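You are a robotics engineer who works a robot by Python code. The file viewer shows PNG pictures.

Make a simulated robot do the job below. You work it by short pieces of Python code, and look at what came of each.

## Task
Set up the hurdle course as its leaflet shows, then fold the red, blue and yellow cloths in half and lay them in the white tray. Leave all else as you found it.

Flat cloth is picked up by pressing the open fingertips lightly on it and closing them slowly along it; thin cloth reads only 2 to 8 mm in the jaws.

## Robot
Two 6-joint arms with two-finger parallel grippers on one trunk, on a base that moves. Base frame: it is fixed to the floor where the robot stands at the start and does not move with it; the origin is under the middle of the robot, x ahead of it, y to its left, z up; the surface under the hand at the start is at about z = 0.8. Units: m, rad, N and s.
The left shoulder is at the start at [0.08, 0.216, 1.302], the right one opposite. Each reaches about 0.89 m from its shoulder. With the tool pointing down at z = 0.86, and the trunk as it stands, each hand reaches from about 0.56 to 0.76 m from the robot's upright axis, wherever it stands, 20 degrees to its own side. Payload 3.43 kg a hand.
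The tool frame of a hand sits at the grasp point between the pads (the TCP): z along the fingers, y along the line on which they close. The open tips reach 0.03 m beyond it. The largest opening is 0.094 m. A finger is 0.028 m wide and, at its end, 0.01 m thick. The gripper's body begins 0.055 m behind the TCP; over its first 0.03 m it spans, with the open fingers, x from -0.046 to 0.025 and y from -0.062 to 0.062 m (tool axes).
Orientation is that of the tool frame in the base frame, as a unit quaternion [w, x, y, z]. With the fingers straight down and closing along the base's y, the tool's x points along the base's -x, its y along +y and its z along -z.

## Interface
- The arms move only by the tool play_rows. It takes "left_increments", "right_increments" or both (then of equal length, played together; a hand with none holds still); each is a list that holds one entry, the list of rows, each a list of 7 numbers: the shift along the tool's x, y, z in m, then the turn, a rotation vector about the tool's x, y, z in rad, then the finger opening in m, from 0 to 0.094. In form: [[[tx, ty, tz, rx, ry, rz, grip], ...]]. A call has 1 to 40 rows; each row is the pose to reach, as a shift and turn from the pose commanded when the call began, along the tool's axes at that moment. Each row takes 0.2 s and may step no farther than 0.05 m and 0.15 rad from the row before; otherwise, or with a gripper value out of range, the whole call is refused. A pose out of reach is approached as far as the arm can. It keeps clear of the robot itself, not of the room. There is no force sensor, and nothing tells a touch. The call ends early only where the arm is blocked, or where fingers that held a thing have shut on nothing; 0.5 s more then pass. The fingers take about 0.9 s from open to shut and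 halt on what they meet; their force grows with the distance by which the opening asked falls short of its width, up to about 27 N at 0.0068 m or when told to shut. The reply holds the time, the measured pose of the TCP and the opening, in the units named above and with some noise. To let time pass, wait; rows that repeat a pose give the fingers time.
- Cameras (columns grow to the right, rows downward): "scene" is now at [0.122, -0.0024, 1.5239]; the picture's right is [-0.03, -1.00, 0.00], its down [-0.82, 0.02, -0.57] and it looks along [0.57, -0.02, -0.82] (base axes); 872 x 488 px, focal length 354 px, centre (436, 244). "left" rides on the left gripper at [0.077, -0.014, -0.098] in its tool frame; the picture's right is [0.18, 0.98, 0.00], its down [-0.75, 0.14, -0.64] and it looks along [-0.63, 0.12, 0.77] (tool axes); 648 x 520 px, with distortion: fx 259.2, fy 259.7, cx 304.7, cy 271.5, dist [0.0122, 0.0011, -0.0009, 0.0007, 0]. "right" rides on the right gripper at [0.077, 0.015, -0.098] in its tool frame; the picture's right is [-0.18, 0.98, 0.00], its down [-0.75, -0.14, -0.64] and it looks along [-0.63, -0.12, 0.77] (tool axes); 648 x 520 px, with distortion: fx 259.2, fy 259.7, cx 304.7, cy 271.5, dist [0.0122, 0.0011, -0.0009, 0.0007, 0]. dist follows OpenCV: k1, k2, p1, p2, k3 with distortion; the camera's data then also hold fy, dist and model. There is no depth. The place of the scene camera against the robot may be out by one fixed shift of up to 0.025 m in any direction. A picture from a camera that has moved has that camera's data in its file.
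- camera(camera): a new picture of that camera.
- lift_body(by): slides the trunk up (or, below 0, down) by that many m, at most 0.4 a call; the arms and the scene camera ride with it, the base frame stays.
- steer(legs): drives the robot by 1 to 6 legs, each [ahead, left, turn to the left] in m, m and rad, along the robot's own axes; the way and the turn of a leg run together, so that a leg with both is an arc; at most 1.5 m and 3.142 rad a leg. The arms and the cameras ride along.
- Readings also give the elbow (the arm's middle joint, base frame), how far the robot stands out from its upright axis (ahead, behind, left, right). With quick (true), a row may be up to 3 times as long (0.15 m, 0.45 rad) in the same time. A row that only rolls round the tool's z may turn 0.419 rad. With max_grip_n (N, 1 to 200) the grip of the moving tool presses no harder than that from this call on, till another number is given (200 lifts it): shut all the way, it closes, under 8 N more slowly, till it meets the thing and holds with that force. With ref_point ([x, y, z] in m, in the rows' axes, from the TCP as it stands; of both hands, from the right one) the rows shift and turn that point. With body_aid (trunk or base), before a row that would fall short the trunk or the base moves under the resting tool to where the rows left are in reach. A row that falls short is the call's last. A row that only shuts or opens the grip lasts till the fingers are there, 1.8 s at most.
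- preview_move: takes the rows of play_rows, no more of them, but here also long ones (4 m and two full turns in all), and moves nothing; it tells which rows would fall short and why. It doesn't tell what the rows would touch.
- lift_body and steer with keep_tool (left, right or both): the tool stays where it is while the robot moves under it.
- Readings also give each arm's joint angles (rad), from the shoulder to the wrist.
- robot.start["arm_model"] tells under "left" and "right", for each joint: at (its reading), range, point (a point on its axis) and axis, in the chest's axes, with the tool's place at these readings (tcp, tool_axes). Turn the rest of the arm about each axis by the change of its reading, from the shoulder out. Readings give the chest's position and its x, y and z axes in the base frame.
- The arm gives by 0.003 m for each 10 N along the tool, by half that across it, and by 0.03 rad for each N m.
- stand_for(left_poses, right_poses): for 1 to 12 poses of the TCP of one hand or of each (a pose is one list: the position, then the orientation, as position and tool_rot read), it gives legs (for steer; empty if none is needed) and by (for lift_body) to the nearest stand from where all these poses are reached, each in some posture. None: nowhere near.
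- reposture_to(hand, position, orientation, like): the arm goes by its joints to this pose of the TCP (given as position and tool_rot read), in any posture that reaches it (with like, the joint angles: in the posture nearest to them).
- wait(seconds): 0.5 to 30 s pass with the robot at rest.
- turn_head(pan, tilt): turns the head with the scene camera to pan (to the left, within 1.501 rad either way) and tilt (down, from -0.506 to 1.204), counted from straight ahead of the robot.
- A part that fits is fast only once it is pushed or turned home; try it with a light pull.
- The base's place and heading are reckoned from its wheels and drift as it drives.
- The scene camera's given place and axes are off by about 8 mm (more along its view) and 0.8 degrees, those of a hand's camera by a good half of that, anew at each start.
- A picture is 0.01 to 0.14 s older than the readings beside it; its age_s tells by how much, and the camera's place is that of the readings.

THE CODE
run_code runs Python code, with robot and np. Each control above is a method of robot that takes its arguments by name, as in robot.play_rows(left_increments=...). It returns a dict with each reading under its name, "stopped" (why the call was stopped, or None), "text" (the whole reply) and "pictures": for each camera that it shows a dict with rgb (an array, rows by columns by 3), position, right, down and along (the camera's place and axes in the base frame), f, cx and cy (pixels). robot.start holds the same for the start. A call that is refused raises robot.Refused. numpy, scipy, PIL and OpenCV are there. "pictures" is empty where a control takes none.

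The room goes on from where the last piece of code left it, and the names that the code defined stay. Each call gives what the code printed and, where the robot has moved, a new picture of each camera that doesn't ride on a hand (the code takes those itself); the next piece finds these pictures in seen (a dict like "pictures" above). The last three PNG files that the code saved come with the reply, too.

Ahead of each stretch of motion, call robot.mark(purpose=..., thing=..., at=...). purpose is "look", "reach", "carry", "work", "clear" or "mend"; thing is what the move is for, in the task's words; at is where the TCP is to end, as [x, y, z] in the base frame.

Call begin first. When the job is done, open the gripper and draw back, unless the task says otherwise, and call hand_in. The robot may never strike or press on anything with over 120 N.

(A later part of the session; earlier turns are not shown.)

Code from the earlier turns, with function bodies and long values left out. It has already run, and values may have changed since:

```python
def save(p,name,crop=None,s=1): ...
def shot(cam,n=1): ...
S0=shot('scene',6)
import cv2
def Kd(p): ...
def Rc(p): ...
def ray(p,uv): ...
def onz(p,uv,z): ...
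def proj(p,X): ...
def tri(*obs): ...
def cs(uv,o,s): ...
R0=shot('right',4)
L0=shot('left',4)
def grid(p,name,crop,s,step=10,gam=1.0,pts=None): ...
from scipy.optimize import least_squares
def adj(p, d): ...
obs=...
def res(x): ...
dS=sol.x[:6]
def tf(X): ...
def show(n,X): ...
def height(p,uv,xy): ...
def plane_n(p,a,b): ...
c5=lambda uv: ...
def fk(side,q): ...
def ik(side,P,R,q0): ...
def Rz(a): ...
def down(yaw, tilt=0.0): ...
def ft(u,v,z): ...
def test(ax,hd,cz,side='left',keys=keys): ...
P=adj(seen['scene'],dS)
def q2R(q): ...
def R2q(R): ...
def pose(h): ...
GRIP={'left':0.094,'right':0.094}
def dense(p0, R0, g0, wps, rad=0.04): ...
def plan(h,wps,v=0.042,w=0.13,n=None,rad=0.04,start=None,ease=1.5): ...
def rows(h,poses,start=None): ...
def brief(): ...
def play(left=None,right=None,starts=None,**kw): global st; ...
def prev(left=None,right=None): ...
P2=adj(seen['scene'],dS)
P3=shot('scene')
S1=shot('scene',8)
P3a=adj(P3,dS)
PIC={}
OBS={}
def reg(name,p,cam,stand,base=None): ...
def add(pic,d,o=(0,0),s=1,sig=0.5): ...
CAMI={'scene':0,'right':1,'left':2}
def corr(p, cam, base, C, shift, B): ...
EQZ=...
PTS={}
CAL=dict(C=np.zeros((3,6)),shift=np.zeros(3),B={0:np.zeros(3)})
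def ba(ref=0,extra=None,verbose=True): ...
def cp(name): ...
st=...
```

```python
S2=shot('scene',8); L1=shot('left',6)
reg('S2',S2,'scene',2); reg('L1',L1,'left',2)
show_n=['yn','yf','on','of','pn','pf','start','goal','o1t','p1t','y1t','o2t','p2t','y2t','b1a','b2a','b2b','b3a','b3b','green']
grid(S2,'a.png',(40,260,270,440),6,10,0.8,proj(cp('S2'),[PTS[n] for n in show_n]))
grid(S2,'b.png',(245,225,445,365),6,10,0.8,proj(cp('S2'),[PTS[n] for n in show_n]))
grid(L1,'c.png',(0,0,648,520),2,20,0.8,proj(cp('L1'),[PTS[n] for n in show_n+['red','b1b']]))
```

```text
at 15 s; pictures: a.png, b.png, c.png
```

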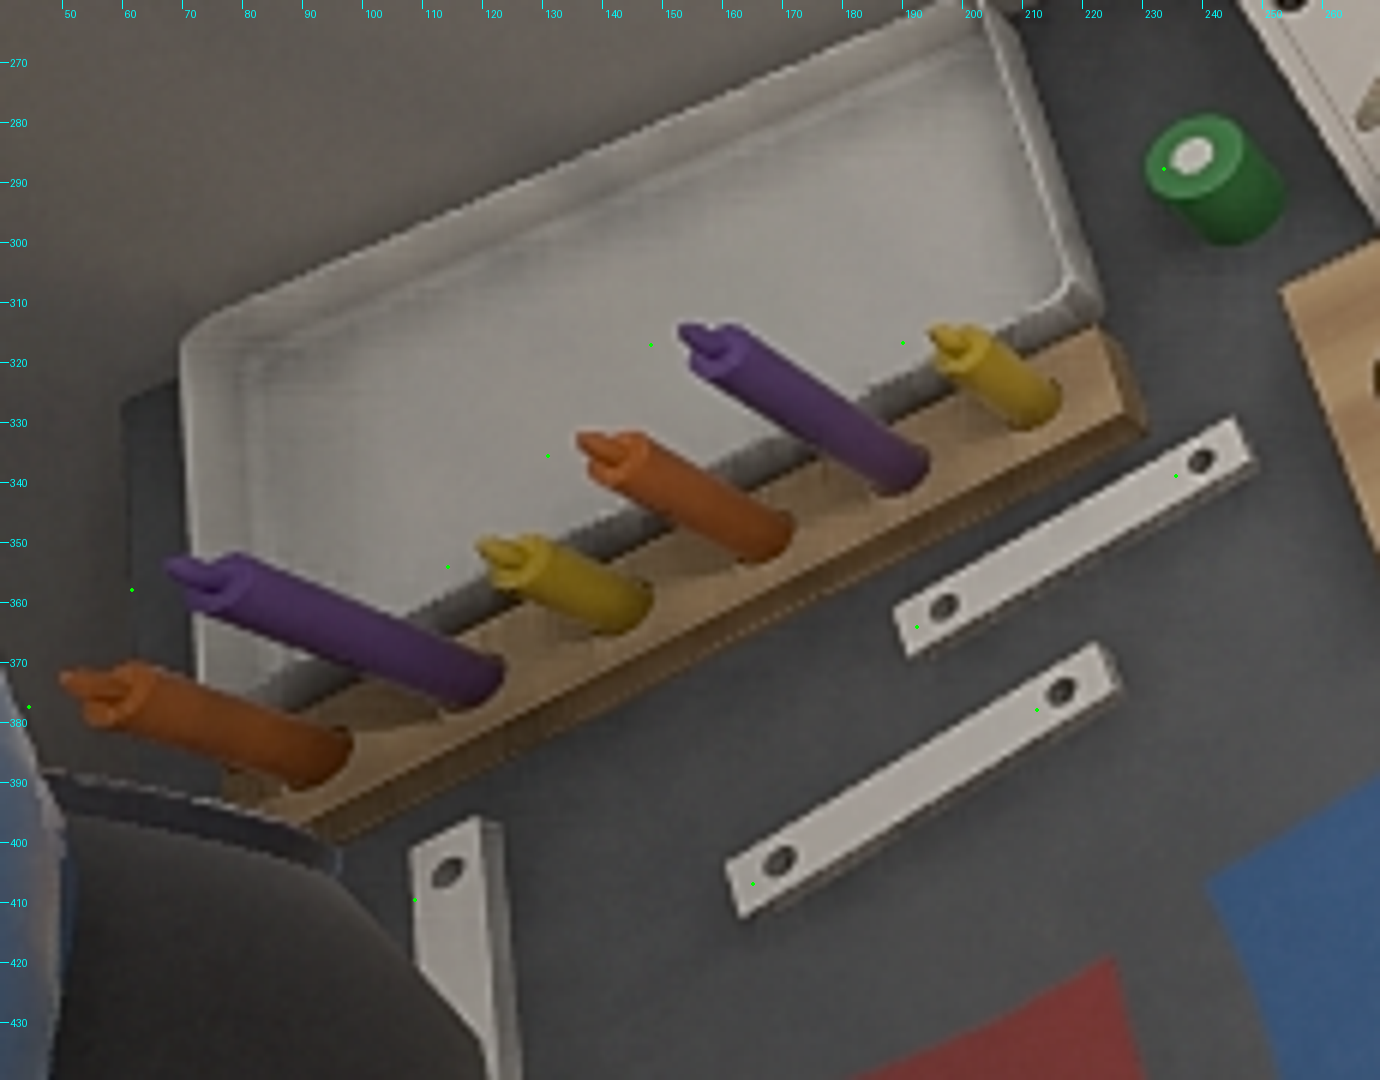

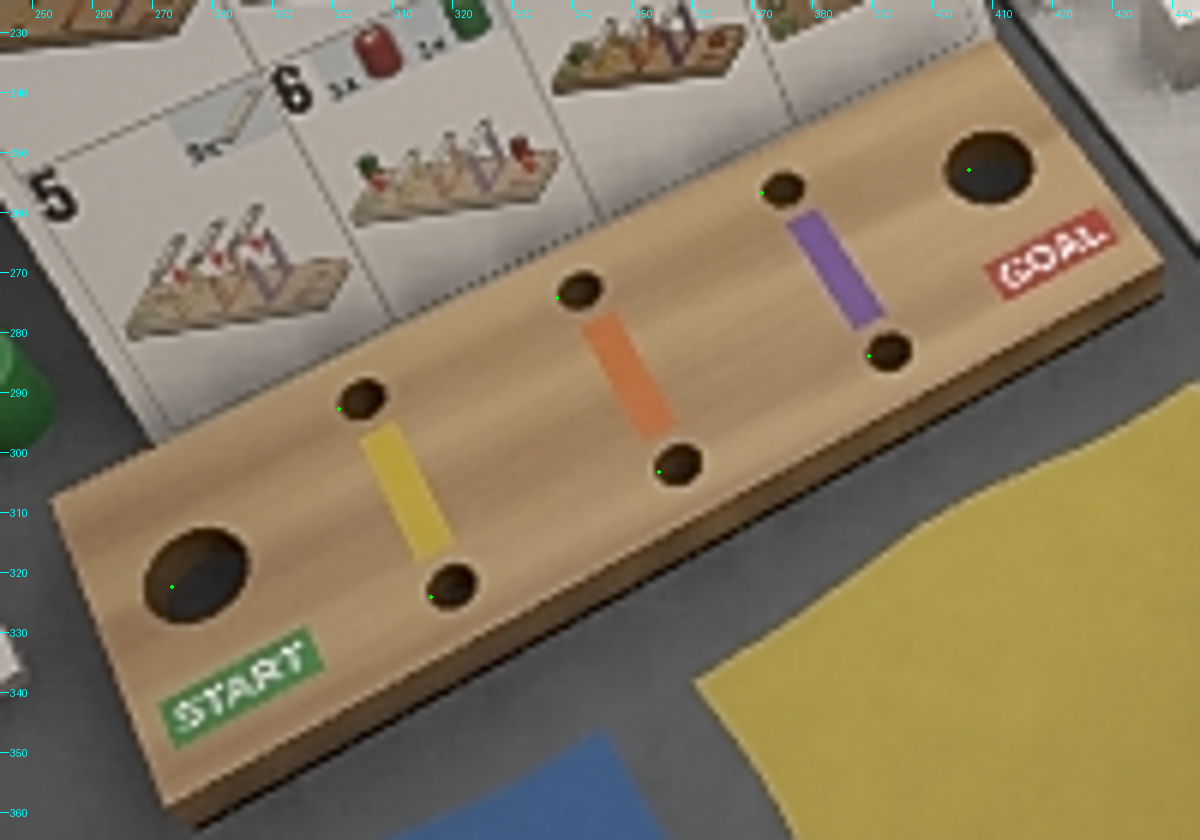

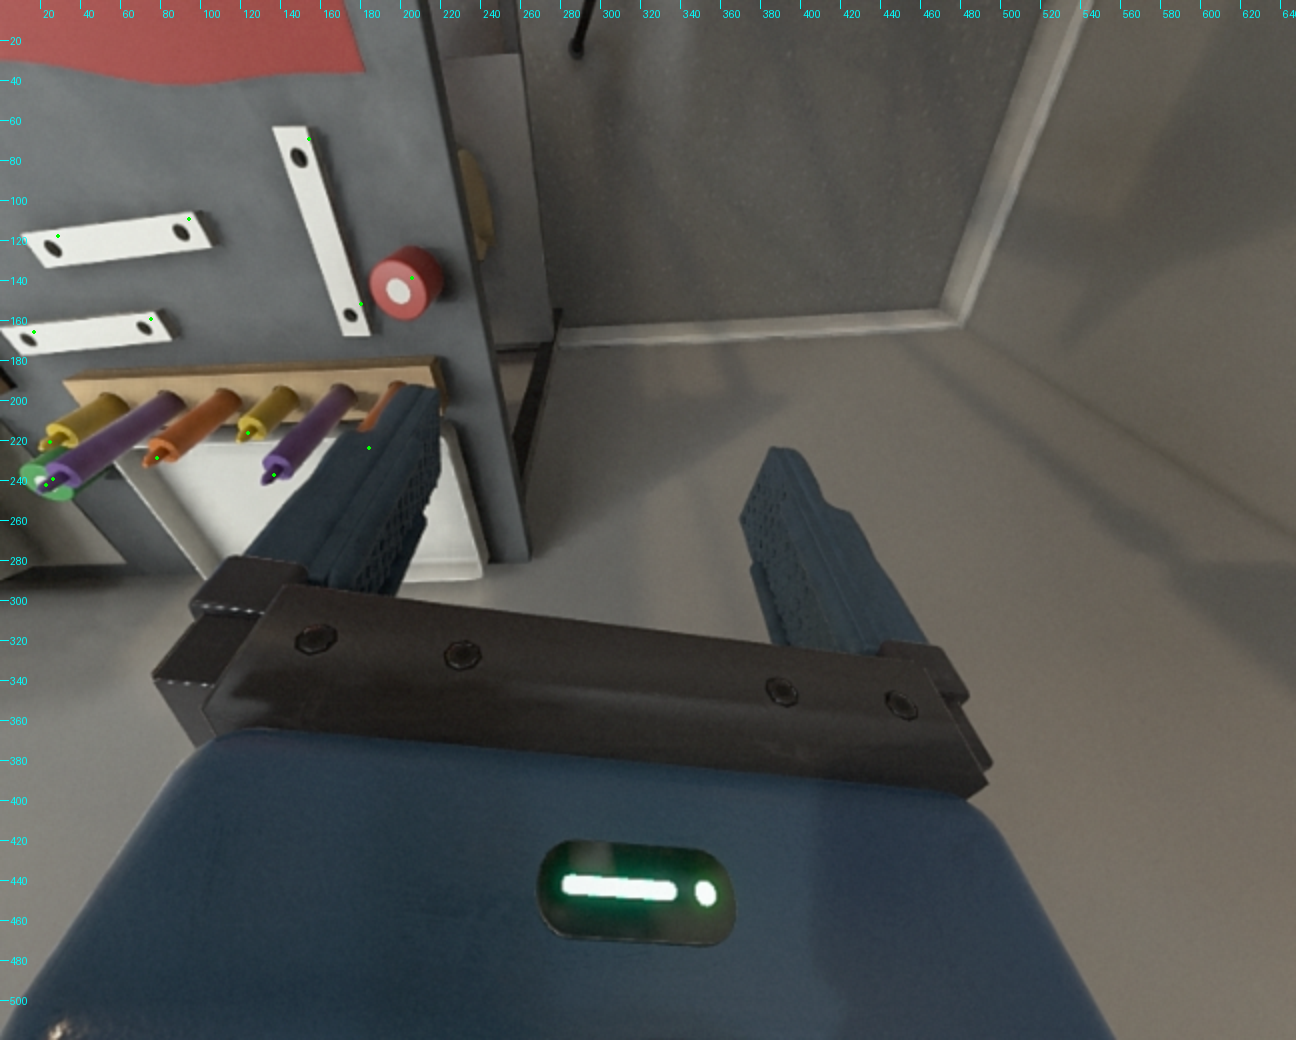

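```python
from scipy import ndimage as ndi
def blob(p,uv,r,dark=True,U=6,fr=0.5):
    # sub-pixel ellipse fit of a dark (or bright) blob around uv; r: window radius in px
    x0,y0=int(round(uv[0]))-r,int(round(uv[1]))-r
    a=cv2.getRectSubPix(p['rgb'],(2*r+1,2*r+1),(float(x0+r),float(y0+r))).astype(np.float32)
    g=a.mean(2) if dark else -a.min(2)
    g=cv2.resize(g,None,fx=U,fy=U,interpolation=cv2.INTER_CUBIC); c=g.shape[0]//2
    k=max(U,int(r*U*.2)); lo=np.median(g[c-k:c+k,c-k:c+k]); 
    hi=np.percentile(g,80)
    for it in range(2):
        m=g<lo+(hi-lo)*fr; lb,_=ndi.label(m); l=lb[c,c]
        if l==0: return None
        m=ndi.binary_fill_holes(lb==l)
        ring=ndi.binary_dilation(m,iterations=int(2.2*U))&~ndi.binary_dilation(m,iterations=int(1.2*U))
        inner=m&~ndi.binary_erosion(m,iterations=int(2.5*U))&ndi.binary_erosion(m,iterations=int(1.0*U))
        if ring.any(): hi=np.percentile(g[ring],60)
        if inner.any(): lo=np.median(g[inner])
    cn=max(cv2.findContours(m.astype(np.uint8),cv2.RETR_EXTERNAL,cv2.CHAIN_APPROX_NONE)[0],key=len)[:,0,:].astype(np.float32)
    pts=(cn+.5)/U-.5+np.array([x0,y0],np.float32)
    e=cv2.fitEllipse(pts); return np.array(e[0]),e,pts
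def circ(p,pts,z):
    # circle on the plane z through contour pixels -> centre, radius, rms
    K,d=Kd(p); xy=cv2.undistortPoints(np.array(pts,float).reshape(-1,1,2),K,d).reshape(-1,2)
    v=np.c_[xy,np.ones(len(xy))]@Rc(p).T; o=np.array(p['position']); X=(o+v*((z-o[2])/v[:,2:3]))[:,:2]
    s=least_squares(lambda a:np.linalg.norm(X-a[:2],axis=1)-a[2],np.r_[X.mean(0),X.std(0).mean()*1.4],loss='soft_l1',f_scale=2e-4,x_scale=1e-3)
    return np.r_[s.x[:2],z],s.x[2],np.sqrt((s.fun**2).mean())
def addblob(pic,n,uv,r,dark=True,sig=0.25,z=None):
    b=blob(PIC[pic]['p'],uv,r,dark)
    if b is None: print('no blob',pic,n); return
    q=cp(pic); c,rad,rms=circ(q,b[2],PTS[n][2] if z is None else z); uvc=proj(q,c)[0]
    print(pic,n,'uv',uvc.round(1),'moved',(uvc-uv).round(1),'dia mm',round(rad*2000,1),'rms',round(rms*1000,2))
    if rms<0.0008: add(pic,{n:uvc},sig=sig)
add('S2',dict(o1t=(63,679),p1t=(167,566),y1t=(478,543),o2t=(578,437),p2t=(680,328),y2t=(930,329)),(40,260),6,0.6)
for n,uv in dict(b1a=(447,872),b2a=(779,860),b2b=(1061,691),b3a=(944,606),b3b=(1201,461)).items(): addblob('S2',n,cs(uv,(40,260),6),5)
addblob('S2','green',cs((1192,156),(40,260),6),6,False)
for n,uv in dict(start=(196,575),yf=(362,398),yn=(451,586),of=(579,290),on=(678,464),pf=(782,189),pn=(888,351),goal=(989,167)).items(): addblob('S2',n,cs(uv,(245,225),6),13 if n in('start','goal') else 7)
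for n,uv in dict(b1a=(350,315),b1b=(299,157),b2a=(181,232),b2b=(52,248),b3a=(145,328),b3b=(28,340)).items(): addblob('L1',n,cs(uv,(0,0),2),8)
addblob('L1','red',cs((398,291),(0,0),2),10,False)
add('L1',dict(p1t=(264,483),y1t=(239,441),o2t=(145,465),y2t=(40,450)),(0,0),2,0.8)
ba(ref=2)
for n in show_n+['red','b1b']: show(n,PTS[n])
```

```text
S2 b1a uv [114.2 404.9] moved [0.1 0. ] dia mm 10.3 rms 0.19
S2 b2a uv [169.6 403.2] moved [0.1 0.2] dia mm 10.6 rms 0.17
S2 b2b uv [216.4 374.8] moved [0.  0.1] dia mm 10.3 rms 0.2
S2 b3a uv [196.9 360.8] moved [-0.   0.2] dia mm 10.4 rms 0.14
S2 b3b uv [239.8 336.3] moved [ 0.  -0.1] dia mm 10.3 rms 0.19
S2 green uv [238.3 285.4] moved [ 0.1 -0.2] dia mm 16.4 rms 0.28
S2 start uv [277.3 320.4] moved [0. 0.] dia mm 40.9 rms 0.26
S2 yf uv [305.  291.1] moved [0.1 0.2] dia mm 19.3 rms 0.28
S2 yn uv [319.9 322.3] moved [0.2 0.1] dia mm 19.4 rms 0.2
S2 of uv [341.3 273.1] moved [0.2 0.1] dia mm 19.2 rms 0.25
S2 on uv [357.6 302. ] moved [0.1 0.1] dia mm 19.3 rms 0.24
S2 pf uv [375.2 256.2] moved [0.3 0.1] dia mm 19.1 rms 0.27
S2 pn uv [392.7 283.2] moved [0.2 0.1] dia mm 19.3 rms 0.25
S2 goal uv [409.4 252.4] moved [0. 0.] dia mm 40.7 rms 0.36
L1 b1a uv [174.8 157.2] moved [ 0.1 -0.1] dia mm 10.1 rms 0.13
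L1 b1b uv [149.   78.5] moved [-0.2  0.2] dia mm 10.4 rms 0.09
L1 b2a uv [ 90.2 115.8] moved [-0.1  0.1] dia mm 10.2 rms 0.11
L1 b2b uv [ 26.1 123.9] moved [0.4 0.2] dia mm 10.2 rms 0.15
L1 b3a uv [ 71.8 163.7] moved [-0.5 -0.1] dia mm 10.0 rms 0.16
L1 b3b uv [ 13.7 169.6] moved [-0.  -0.2] dia mm 9.9 rms 0.15
L1 red uv [198.7 145.2] moved [-0.  -0.1] dia mm 15.9 rms 0.12
S0 rms 0.2 []
R0 rms 0.13 []
L0 rms 0.11 []
S1 rms 0.41 [('yc', [-1.5, 0.5]), ('bc', [-2.0, -1.0])]
S2 rms 0.18 []
L1 rms 0.22 []
[[ 0.0013 -0.002   0.0077 -0.0037  0.0046 -0.0123]
 [ 0.0003 -0.0028 -0.      0.0058  0.0038  0.0159]
 [ 0.0011  0.001  -0.0027 -0.0023 -0.0029  0.0053]] [ 0.0016  0.0045 -0.03  ] {2: array([0., 0., 0.]), 0: array([ 0.0074, -0.0044, -0.0084]), 1: array([ 0.002 , -0.0038, -0.0107])}
yn [ 0.6808 -0.0797  0.8317]  table frame [ 0.6454 -0.2308  0.8317]
yf [ 0.7785 -0.059   0.8317]  table frame [ 0.7453 -0.2326  0.8317]
on [ 0.7018 -0.1773  0.8317]  table frame [ 0.6439 -0.3306  0.8317]
of [ 0.7991 -0.1563  0.8317]  table frame [ 0.7435 -0.3321  0.8317]
pn [ 0.7229 -0.2747  0.8317]  table frame [ 0.6425 -0.4303  0.8317]
pf [ 0.8201 -0.254   0.8317]  table frame [ 0.742  -0.4319  0.8317]
start [0.7217 0.0156 0.8317]  table frame [ 0.7067 -0.1472  0.8317]
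goal [ 0.799  -0.3454  0.8317]  table frame [ 0.7009 -0.5163  0.8317]
o1t [0.7102 0.4096 0.9274]  table frame [0.7841 0.2393 0.9274]
p1t [0.7214 0.3614 0.9568]  table frame [0.7842 0.1899 0.9568]
y1t [0.7317 0.3125 0.8976]  table frame [0.7832 0.1399 0.8976]
o2t [0.7428 0.264  0.9274]  table frame [0.7832 0.0902 0.9274]
p2t [0.7542 0.2156 0.9568]  table frame [0.7833 0.0404 0.9568]
y2t [0.7643 0.1669 0.8977]  table frame [ 0.7822 -0.0093  0.8977]
b1a [0.6577 0.3705 0.8094]  table frame [0.7242 0.2131 0.8094]
b2a [0.6201 0.2599 0.8094]  table frame [0.6627 0.1137 0.8094]
b2b [0.648  0.1646 0.8094]  table frame [0.6684 0.0146 0.8094]
b3a [0.6971 0.2062 0.8093]  table frame [0.7256 0.0441 0.8093]
b3b [0.7239 0.1106 0.8094]  table frame [ 0.7302 -0.055   0.8094]
green [0.8439 0.0927 0.8459]  table frame [ 0.8431 -0.0995  0.8459]
red [0.6211 0.422  0.8459]  table frame [0.7001 0.2715 0.8459]
b1b [0.5599 0.3528 0.8094]  table frame [0.625  0.2178 0.8094]
at 15 s; pictures: none, as the robot has not moved
```

```python
d=PTS['yf']-PTS['pf']+PTS['yn']-PTS['pn']; TH=np.arctan2(-d[0],d[1]); print(np.degrees(TH))
e_v=np.array([-np.sin(TH),np.cos(TH),0]); e_u=np.array([np.cos(TH),np.sin(TH),0]); ez=np.array([0,0,1.])
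def D(deg,tilt=0): return down(TH+np.radians(deg),np.radians(tilt))
def at(X,z): return np.array([X[0],X[1],z])
y1=PTS['y1t']
ps=plan('left',[(at(y1,1.005),D(-90),0.048)])
r=prev(left=ps)
if 'fall short' not in r['text']:
    robot.mark(purpose="reach",thing="yellow post",at=at(y1,.885).tolist())
    play(left=ps); L2=shot('left',5); reg('L2',L2,'left',2)
    grid(L2,'a.png',(0,0,648,400),2,20,0.8,proj(cp('L2'),[PTS[n] for n in show_n+['red','b1b']]))
```

```text
12.113644228806448
every row is in reach
left 12 rows; err mm [ 0.4 -0.7  0.4] rot [ 0.003  0.    -0.002] w 0.0496 stopped None cz 1.4499
at 17 s; pictures: scene, a.png
```

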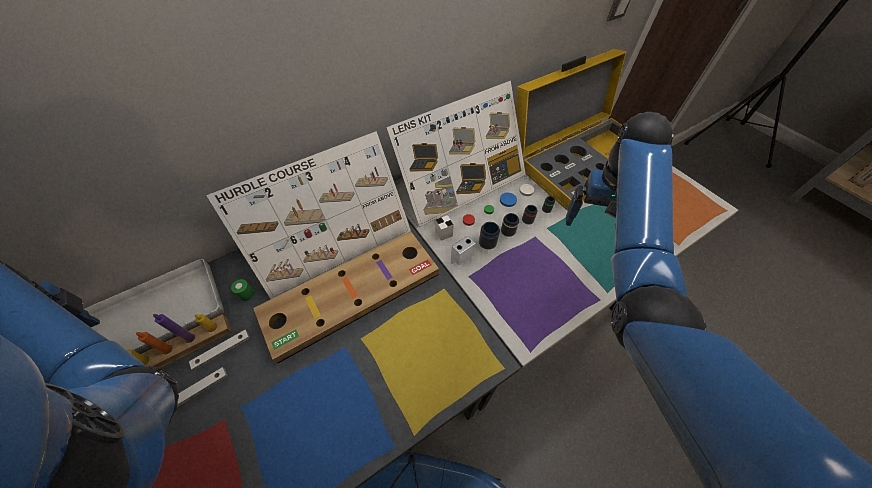

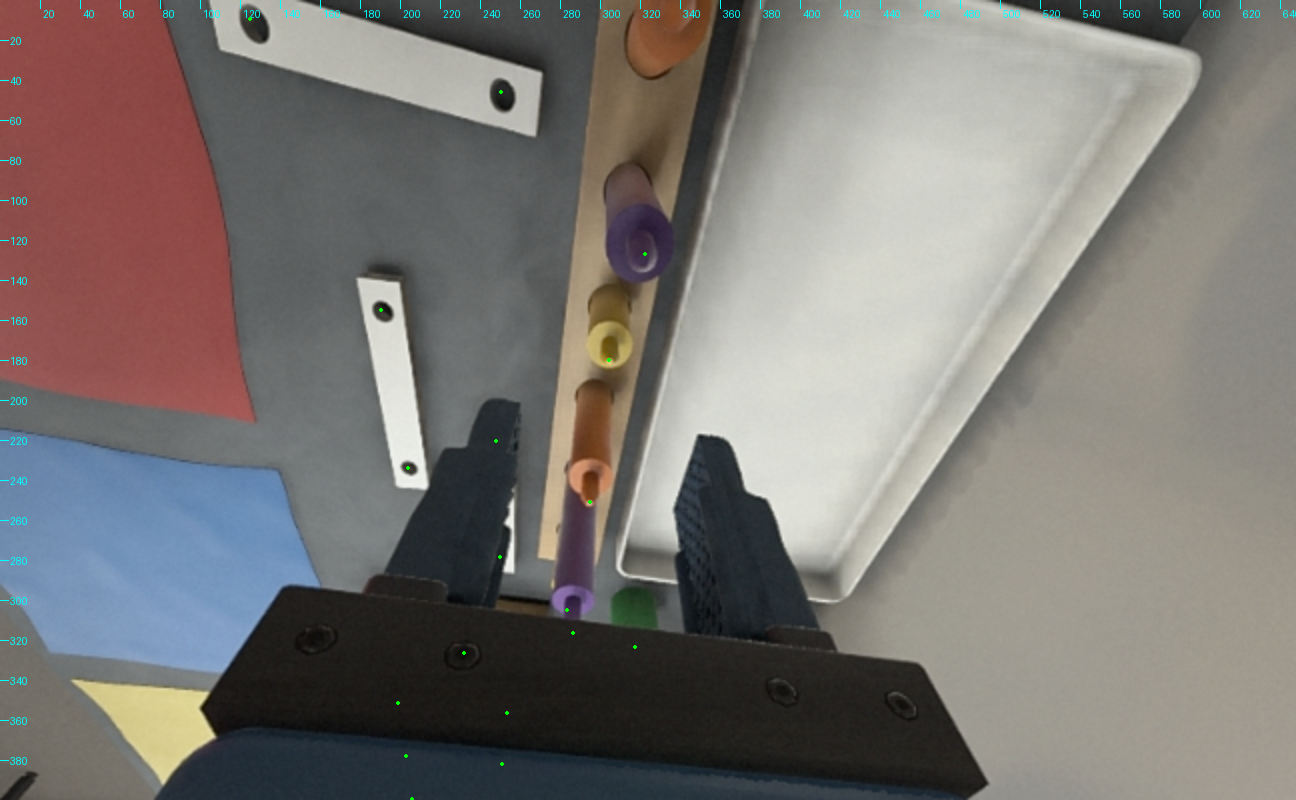

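```python
for n,uv,r in [('b1a',(502,95),14),('b2a',(383,311),9),('b2b',(408,468),7)]: addblob('L2',n,cs(uv,(0,0),2),r)
addblob('L2','b1b',cs((254,22),(0,0),2),14)
grid(L2,'a.png',(270,70,350,200),8,10,1.0)
grid(L2,'b.png',(260,180,330,320),8,10,1.0)
```

```text
L2 b1a uv [250.8  47.4] moved [0.1 0.2] dia mm 10.7 rms 0.08
L2 b2a uv [191.1 155.4] moved [-0.2  0.1] dia mm 10.7 rms 0.09
L2 b2b uv [204.2 233.6] moved [ 0.5 -0.1] dia mm 10.3 rms 0.11
L2 b1b uv [126.8  11.8] moved [0.1 1.1] dia mm 10.8 rms 0.07
at 17 s; pictures: a.png, b.png
```

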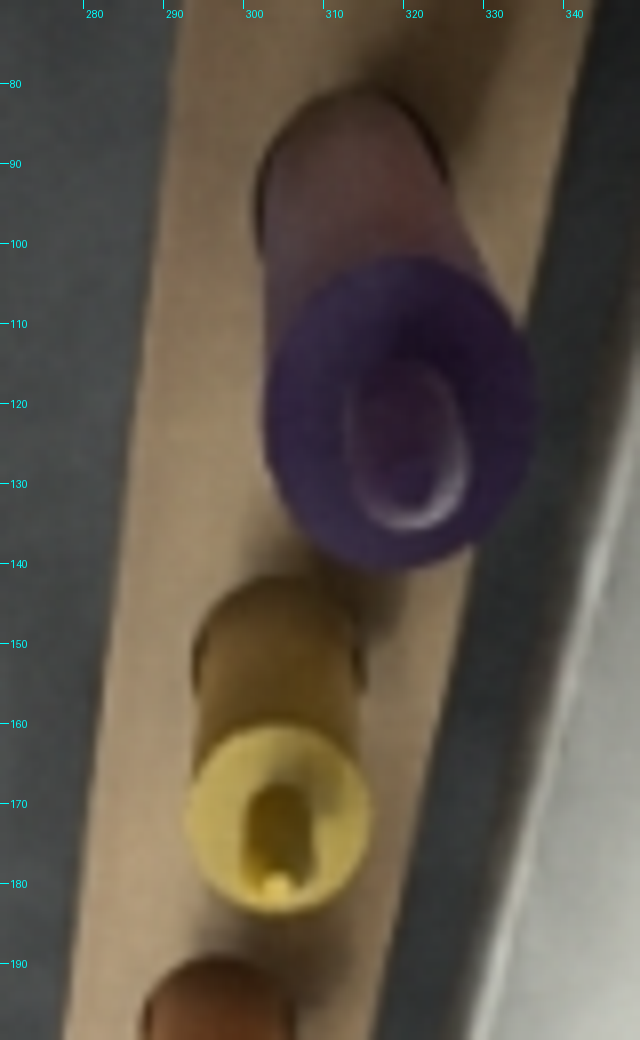

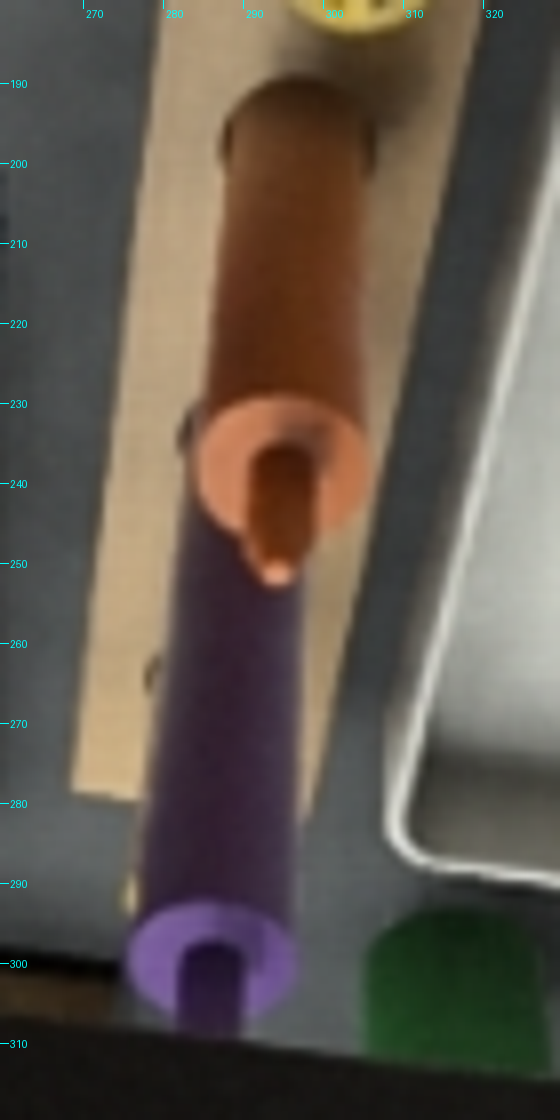

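```python
add('L2',dict(y1t=(278,886)),(270,70),8,0.4); add('L2',dict(o2t=(277,573)),(260,180),8,0.4)
ba(ref=2)
for n in ['y1t','o2t','p1t','yf','yn']: show(n,PTS[n])
y1=PTS['y1t']
robot.mark(purpose="reach",thing="yellow post",at=at(y1,.883).tolist())
play(left=plan('left',[(at(y1,.883),D(-90),0.044)],v=0.035))
L3=shot('left',4); reg('L3',L3,'left',2)
p,R=pose('left')
grid(L3,'a.png',(150,0,500,330),3.5,20,0.8,proj(cp('L3'),[PTS['y1t'],PTS['o2t'],p,p+R[:,2]*.03]))
```

```text
S0 rms 0.22 []
R0 rms 0.13 []
L0 rms 0.18 []
S1 rms 0.41 [('yc', [-1.5, 0.5]), ('bc', [-2.0, -1.0])]
S2 rms 0.17 []
L1 rms 0.27 []
L2 rms 0.06 []
[[ 0.0015 -0.0024  0.0084 -0.003   0.0045 -0.0119]
 [-0.0012 -0.0031  0.0006  0.0054  0.0024  0.0162]
 [ 0.      0.0011 -0.004  -0.0023  0.0002  0.0066]] [ 0.0002  0.003  -0.0306] {2: array([0., 0., 0.]), 0: array([ 0.0068, -0.004 , -0.008 ]), 1: array([ 0.0015, -0.0037, -0.0105])}
y1t [0.7315 0.3119 0.8966]  table frame [0.7807 0.1514 0.8966]
o2t [0.7422 0.2631 0.9268]  table frame [0.7809 0.1015 0.9268]
p1t [0.7213 0.3608 0.956 ]  table frame [0.7809 0.2014 0.956 ]
yf [ 0.7781 -0.06    0.831 ]  table frame [ 0.7482 -0.2219  0.831 ]
yn [ 0.6803 -0.0807  0.831 ]  table frame [ 0.6483 -0.2217  0.831 ]
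left 5 rows; err mm [-0.2  0.2  0.1] rot [-0.006 -0.001 -0.002] w 0.0435 stopped None cz 1.4499
at 19 s; pictures: scene, a.png
```

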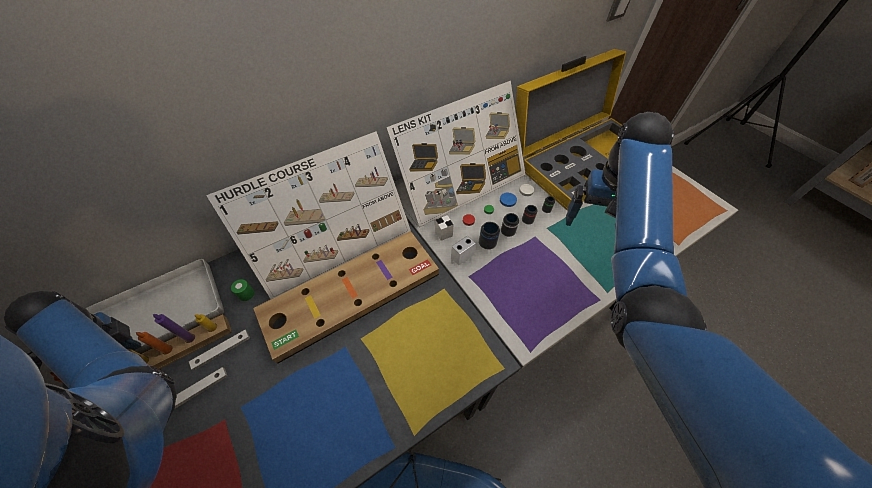

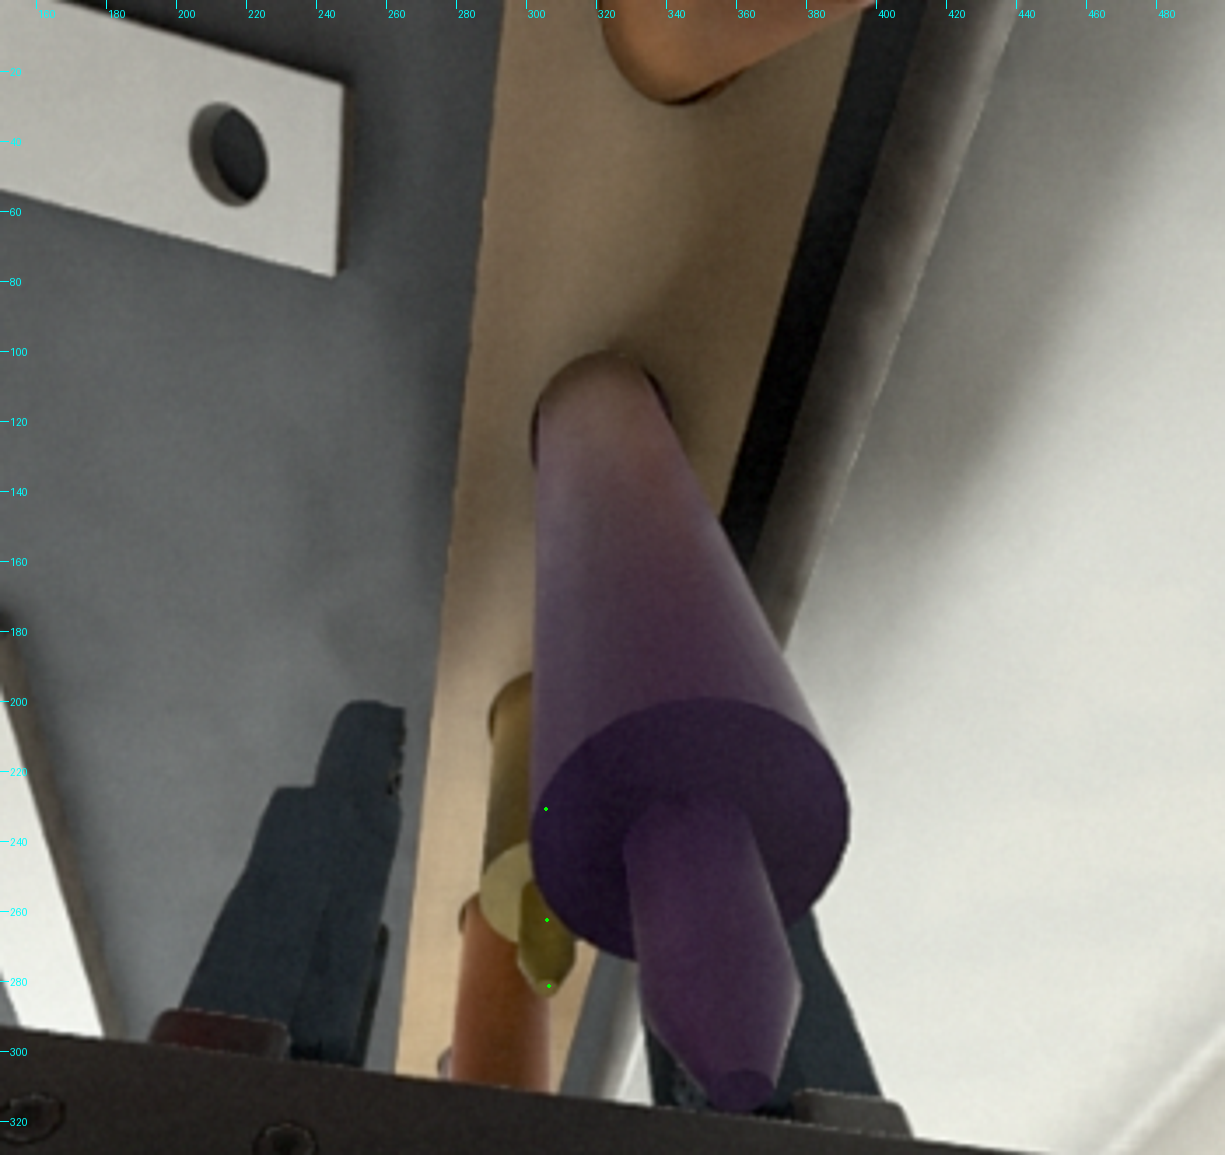

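```python
def grip(h,g,**kw):
    p,R=pose(h); 
    global st
    st=robot.play_rows(**{h+'_increments':[[[0,0,0,0,0,0,g]]]},**kw); GRIP[h]=g
    print('grip',h,st[h+'_width'],st['stopped'],'moved mm',((pose(h)[0]-p)*1000).round(1))
if 1:
    addblob('L3','b1a',cs((229,154),(150,0),3.5),22); add('L3',dict(y1t=(548,988)),(150,0),3.5,0.5)
grip('left',0.0)
p,R=pose('left'); yf=PTS['yf']
robot.mark(purpose="carry",thing="yellow post",at=at(yf,.885).tolist())
wps=[(at(p,.945),None,None,0.015),(at(p,.95)-e_u*.07,None,None,0.04),(ft(.70,-.12,.95),None,None,0.06),(at(yf,.94),None,None)]
ps=plan('left',wps); r=prev(left=ps)
if 'fall short' not in r['text'] and st['left_width']>0.012:
    play(left=ps); L4=shot('left',6); reg('L4',L4,'left',2); S4=shot('scene',6)
    grid(L4,'a.png',(130,0,480,330),3.5,20,0.8,proj(cp('L4'),[PTS[n] for n in show_n]))
    grid(S4,'b.png',(200,200,400,360),6,20,0.8)
```

```text
L3 b1a uv [214.8  44.2] moved [-0.2  0.6] dia mm 11.1 rms 0.05
grip left 0.0189 None moved mm [0.7 0.1 0.1]
every row is in reach
left 14 rows; err mm [ 0.  -0.  -1.3] rot [0. 0. 0.] w 0.0189 stopped None cz 1.4499
at 23 s; pictures: scene, a.png, b.png
```

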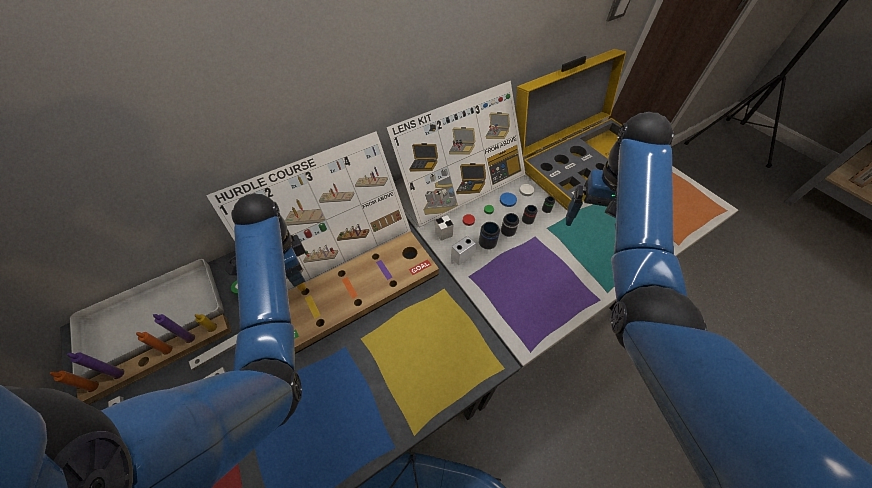

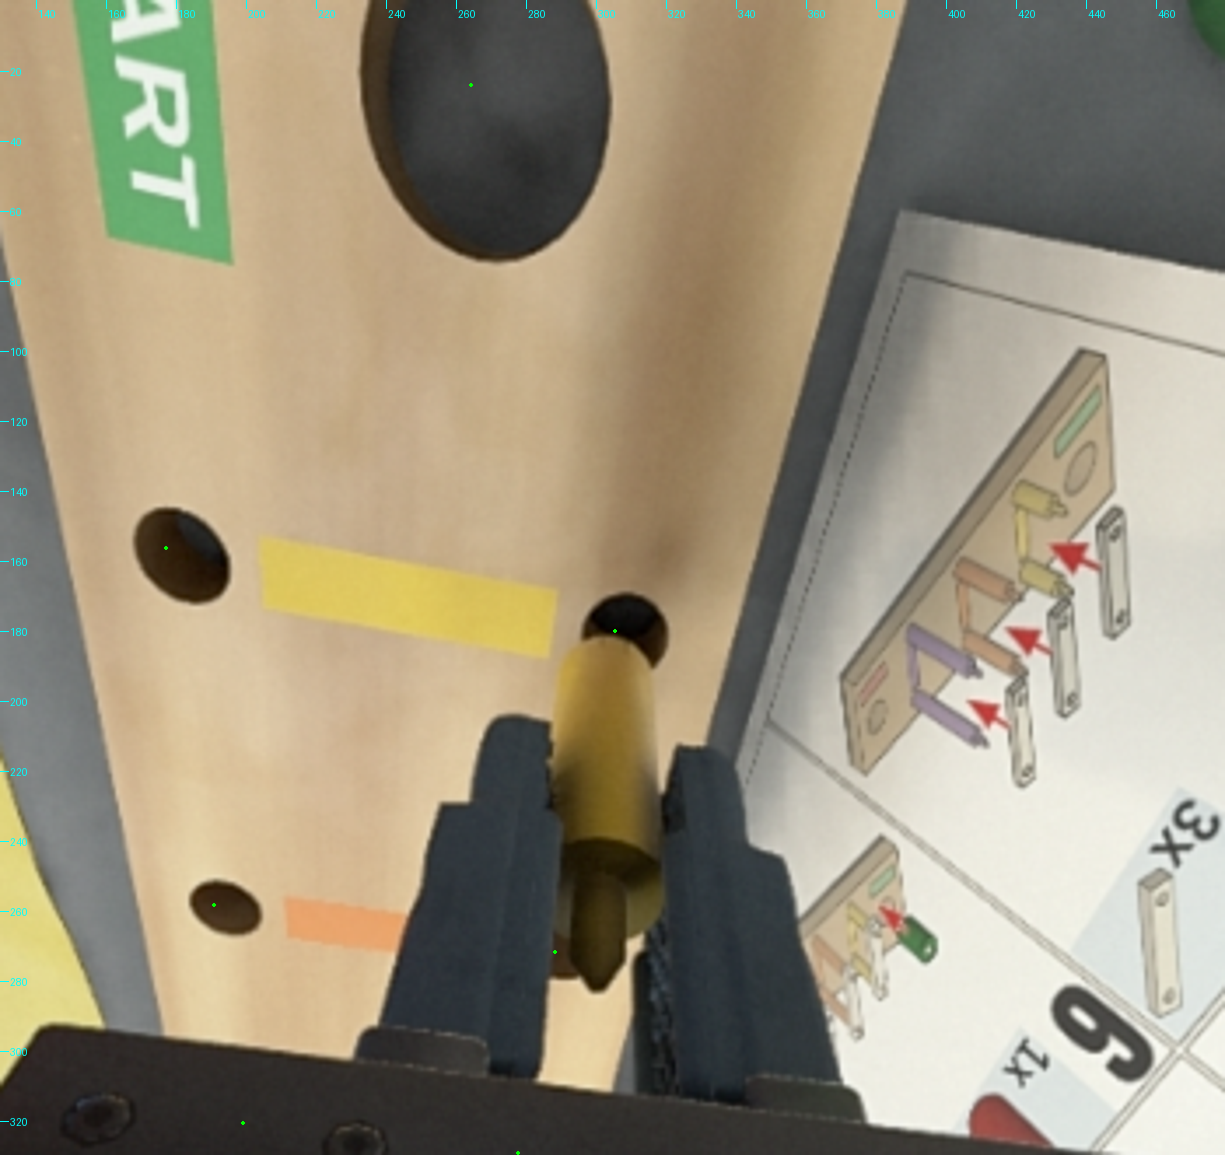

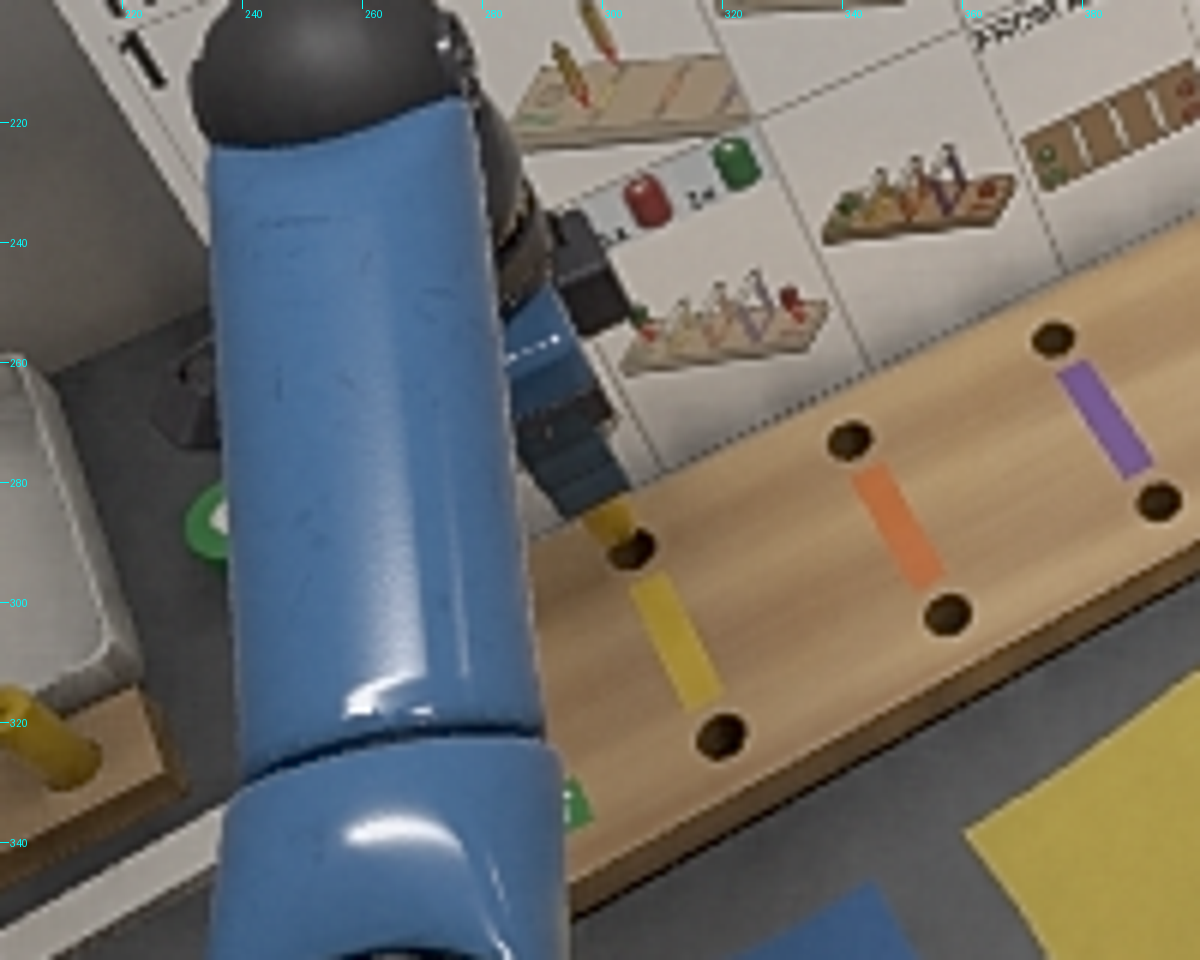

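```python
def samp(img,uv):
    uv=np.array(uv,np.float32); sh=uv.shape[:-1]
    return cv2.remap(img.astype(np.float32),uv[...,0].reshape(1,-1),uv[...,1].reshape(1,-1),cv2.INTER_CUBIC).reshape(*sh,-1)
def holefit(q,c,r,w=0.004,ok=None,sign=1,fixr=False,it=3,minamp=25):
    c=np.array(c,float); img=q['rgb']; H,W=img.shape[:2]; A=np.linspace(0,2*np.pi,90,endpoint=False); E=np.c_[np.cos(A),np.sin(A),0*A]
    for k in range(it):
        t=np.linspace(-w,w,41)
        X=c+E[:,None,:]*(r+t)[None,:,None]; uv=proj(q,X.reshape(-1,3)).reshape(90,41,2); S=samp(img,uv); g=S.mean(2)*sign
        pts=[]
        for i in range(90):
            if uv[i].min()<1 or uv[i,:,0].max()>W-2 or uv[i,:,1].max()>H-2: continue
            d=ndi.gaussian_filter1d(g[i],1.2,order=1); j=int(np.argmax(d[3:-3]))+3
            pxs=np.linalg.norm(uv[i,1]-uv[i,0]); m=max(2,int(round(1.8/pxs)))
            o=S[i,min(40,j+m)]; n_=S[i,max(0,j-m)]
            if sign*(o.mean()-n_.mean())<minamp or (ok and not ok(o,n_)): continue
            den=d[j-1]-2*d[j]+d[j+1]; jj=j+(0.5*(d[j-1]-d[j+1])/den if den<0 else 0)
            pts.append(c+E[i]*(r+np.interp(jj,np.arange(41),t)))
        if len(pts)<12: return None
        Pp=np.array(pts)[:,:2]
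        s=least_squares(lambda a:np.r_[np.linalg.norm(Pp-a[:2],axis=1)-(r if fixr else a[2]),1e-3*(a[2]-r)],np.r_[c[:2],r],loss='cauchy',f_scale=2e-4 if k else 6e-4,x_scale=1e-3)
        c[:2]=s.x[:2]; r=r if fixr else s.x[2]; w=max(w*0.7,0.0022)
    inl=np.abs(s.fun[:-1])<4e-4
    return c,r,int(inl.sum()),np.c_[Pp[inl],np.full(inl.sum(),c[2])]
wood=lambda o,n:(o[0]>o[2]+15 and o[2]>0.48*o[0] and o[0]>90)
def addhole(pic,n,r=0.01,fixr=False,w=0.005,ok=wood,sig=0.25,c0=None,doadd=True):
    q=cp(pic); f=holefit(q,PTS[n] if c0 is None else c0,r,w,ok,fixr=fixr)
    if f is None: print(pic,n,'not found'); return
    print(pic,n,'shift(u,v) mm',(tf(f[0]-PTS[n])*1000).round(2)[:2],'dia',round(f[1]*2000,2),'inliers',f[2])
    if doadd and f[2]>=25: add(pic,{n:proj(q,f[0])[0]},sig=sig)
    return f
F=[addhole('L4','yn'),addhole('L4','on'),addhole('L4','yf',fixr=True),addhole('L4','start',0.021,w=0.007)]
grid(L4,'a.png',(270,160,340,300),8,10,0.7,proj(cp('L4'),F[2][3]))
grid(L4,'b.png',(150,0,340,300),4,10,0.7,proj(cp('L4'),np.vstack([f[3] for f in F])))
```

```text
L4 yn shift(u,v) mm [ 3.24 -1.3 ] dia 20.19 inliers 89
L4 on shift(u,v) mm [ 3.2  -0.43] dia 20.01 inliers 82
L4 yf shift(u,v) mm [ 2.45 -0.92] dia 20.0 inliers 59
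L4 start shift(u,v) mm [ 2.63 -1.7 ] dia 41.68 inliers 59
at 23 s; pictures: a.png, b.png
```

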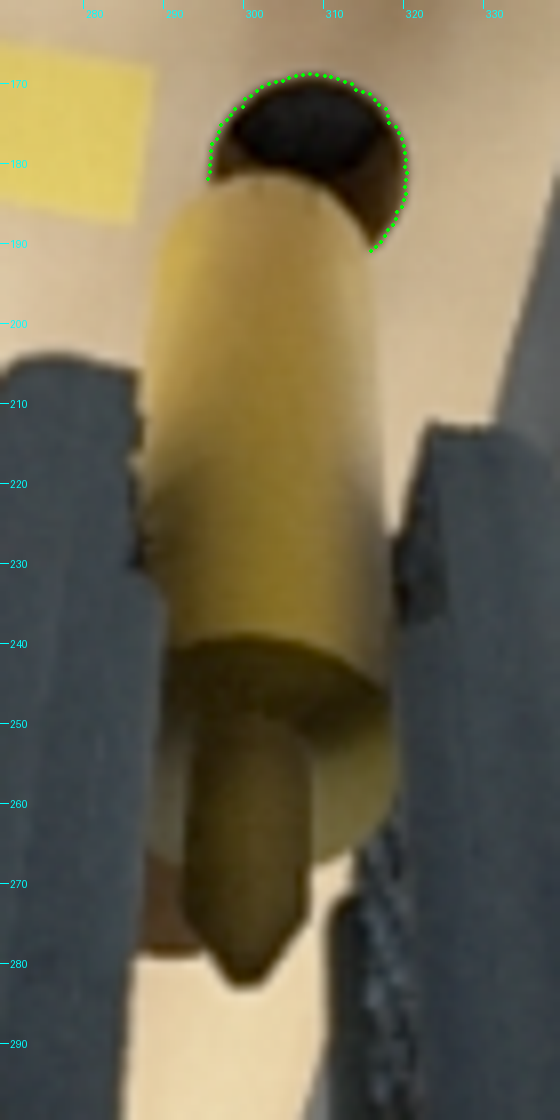

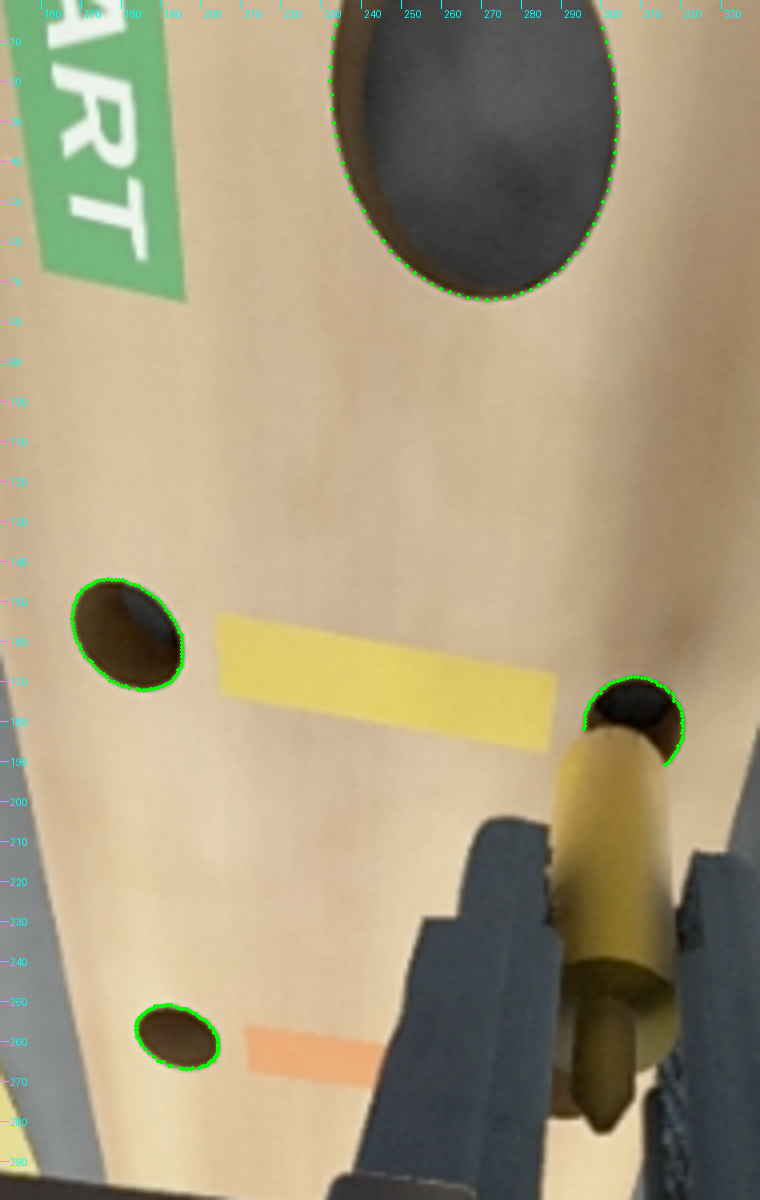

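```python
def toolpose(p,side='left'):
    # tool pose from the (finer) camera data
    R=Rc(p)@RCT[side].T; return np.array(p['position'])-R@PCT[side],R
# camera in tool frame, from readings
p,R=pose('left'); RCT={'left':R.T@Rc(L4)}; PCT={'left':R.T@(np.array(L4['position'])-p)}
print(PCT,RCT)
def raypt(q,uv,Tp,TR,z):
    o,v=ray(q,uv); o=TR.T@(o-Tp); v=TR.T@v; return o+v*(z-o[2])/v[2]
c8=lambda L:[cs(a,(270,160),8) for a in L]
def fitpost(q,Tp,TR,sh,sil,bot,zs,zb,r=0.009,rb=0.009):
    def f(a):
        top=np.array([a[0],a[1],zs]); bt=np.array([a[2],a[3],zb]); d=(bt-top)/np.linalg.norm(bt-top); e=[]
        for uv in sh: e.append(np.linalg.norm(raypt(q,uv,Tp,TR,zs)[:2]-top[:2])-r)
        for uv in bot: e.append(np.linalg.norm(raypt(q,uv,Tp,TR,zb)[:2]-bt[:2])-rb)
        for uv in sil:
            o,v=ray(q,uv); o=TR.T@(o-Tp); v=TR.T@v; n=np.cross(v,d); e.append(abs((o-top)@n)/np.linalg.norm(n)-r)
        return np.array(e)*1000
    s=least_squares(f,np.zeros(4),x_scale=1e-3); return s.x,s.fun
Tp,TR=toolpose(L4)
SH=c8([(165,652),(255,635),(330,652),(390,705),(400,760),(375,835),(320,865)]);SIL=c8([(378,290),(384,450),(157,270),(146,390)]);BOT=c8([(190,205),(230,178),(270,172),(320,188),(360,230)])
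for zb,rb in [(0.083,0.009),(0.079,0.009),(0.083,0.008)]:
    x,e=fitpost(cp('L4'),Tp,TR,SH,SIL,BOT,0.004,zb,rb=rb); print(zb,rb,x*1000,e.round(1))
print('tip',raypt(cp('L4'),cs((245,975),(270,160),8),Tp,TR,-0.0136)*1000)
print('hole in tool',TR.T@(F[2][0]-Tp)*1000)
```

```text
{'left': array([ 0.0767, -0.0149, -0.0979])} {'left': array([[ 0.1845, -0.7528, -0.6319],
       [ 0.9828,  0.1428,  0.1169],
       [ 0.0022, -0.6426,  0.7662]])}
0.083 0.009 [ 1.7598 -2.2558 -0.027  -1.8627] [ 0.8  0.2  0.  -0.  -0.2  0.7  0.5  0.  -0.1 -0.2 -0.2  0.3  1.1  0.4  1.   0.7]
0.079 0.009 [ 1.7542 -2.2564  1.4204 -2.1167] [ 0.8  0.2  0.  -0.  -0.2  0.7  0.5 -0.  -0.1 -0.1 -0.1  0.2  0.9  0.3  0.8  0.6]
0.083 0.008 [ 1.7516 -2.2789  1.1648 -1.9556] [ 0.8  0.2  0.   0.  -0.2  0.7  0.5  0.4 -0.2 -0.4 -0.2  0.8  0.9  0.3  0.9  0.7]
tip [ -0.8001  -2.6259 -13.6   ]
hole in tool [ -0.2963   2.5108 107.7044]
at 23 s; pictures: none, as the robot has not moved
```

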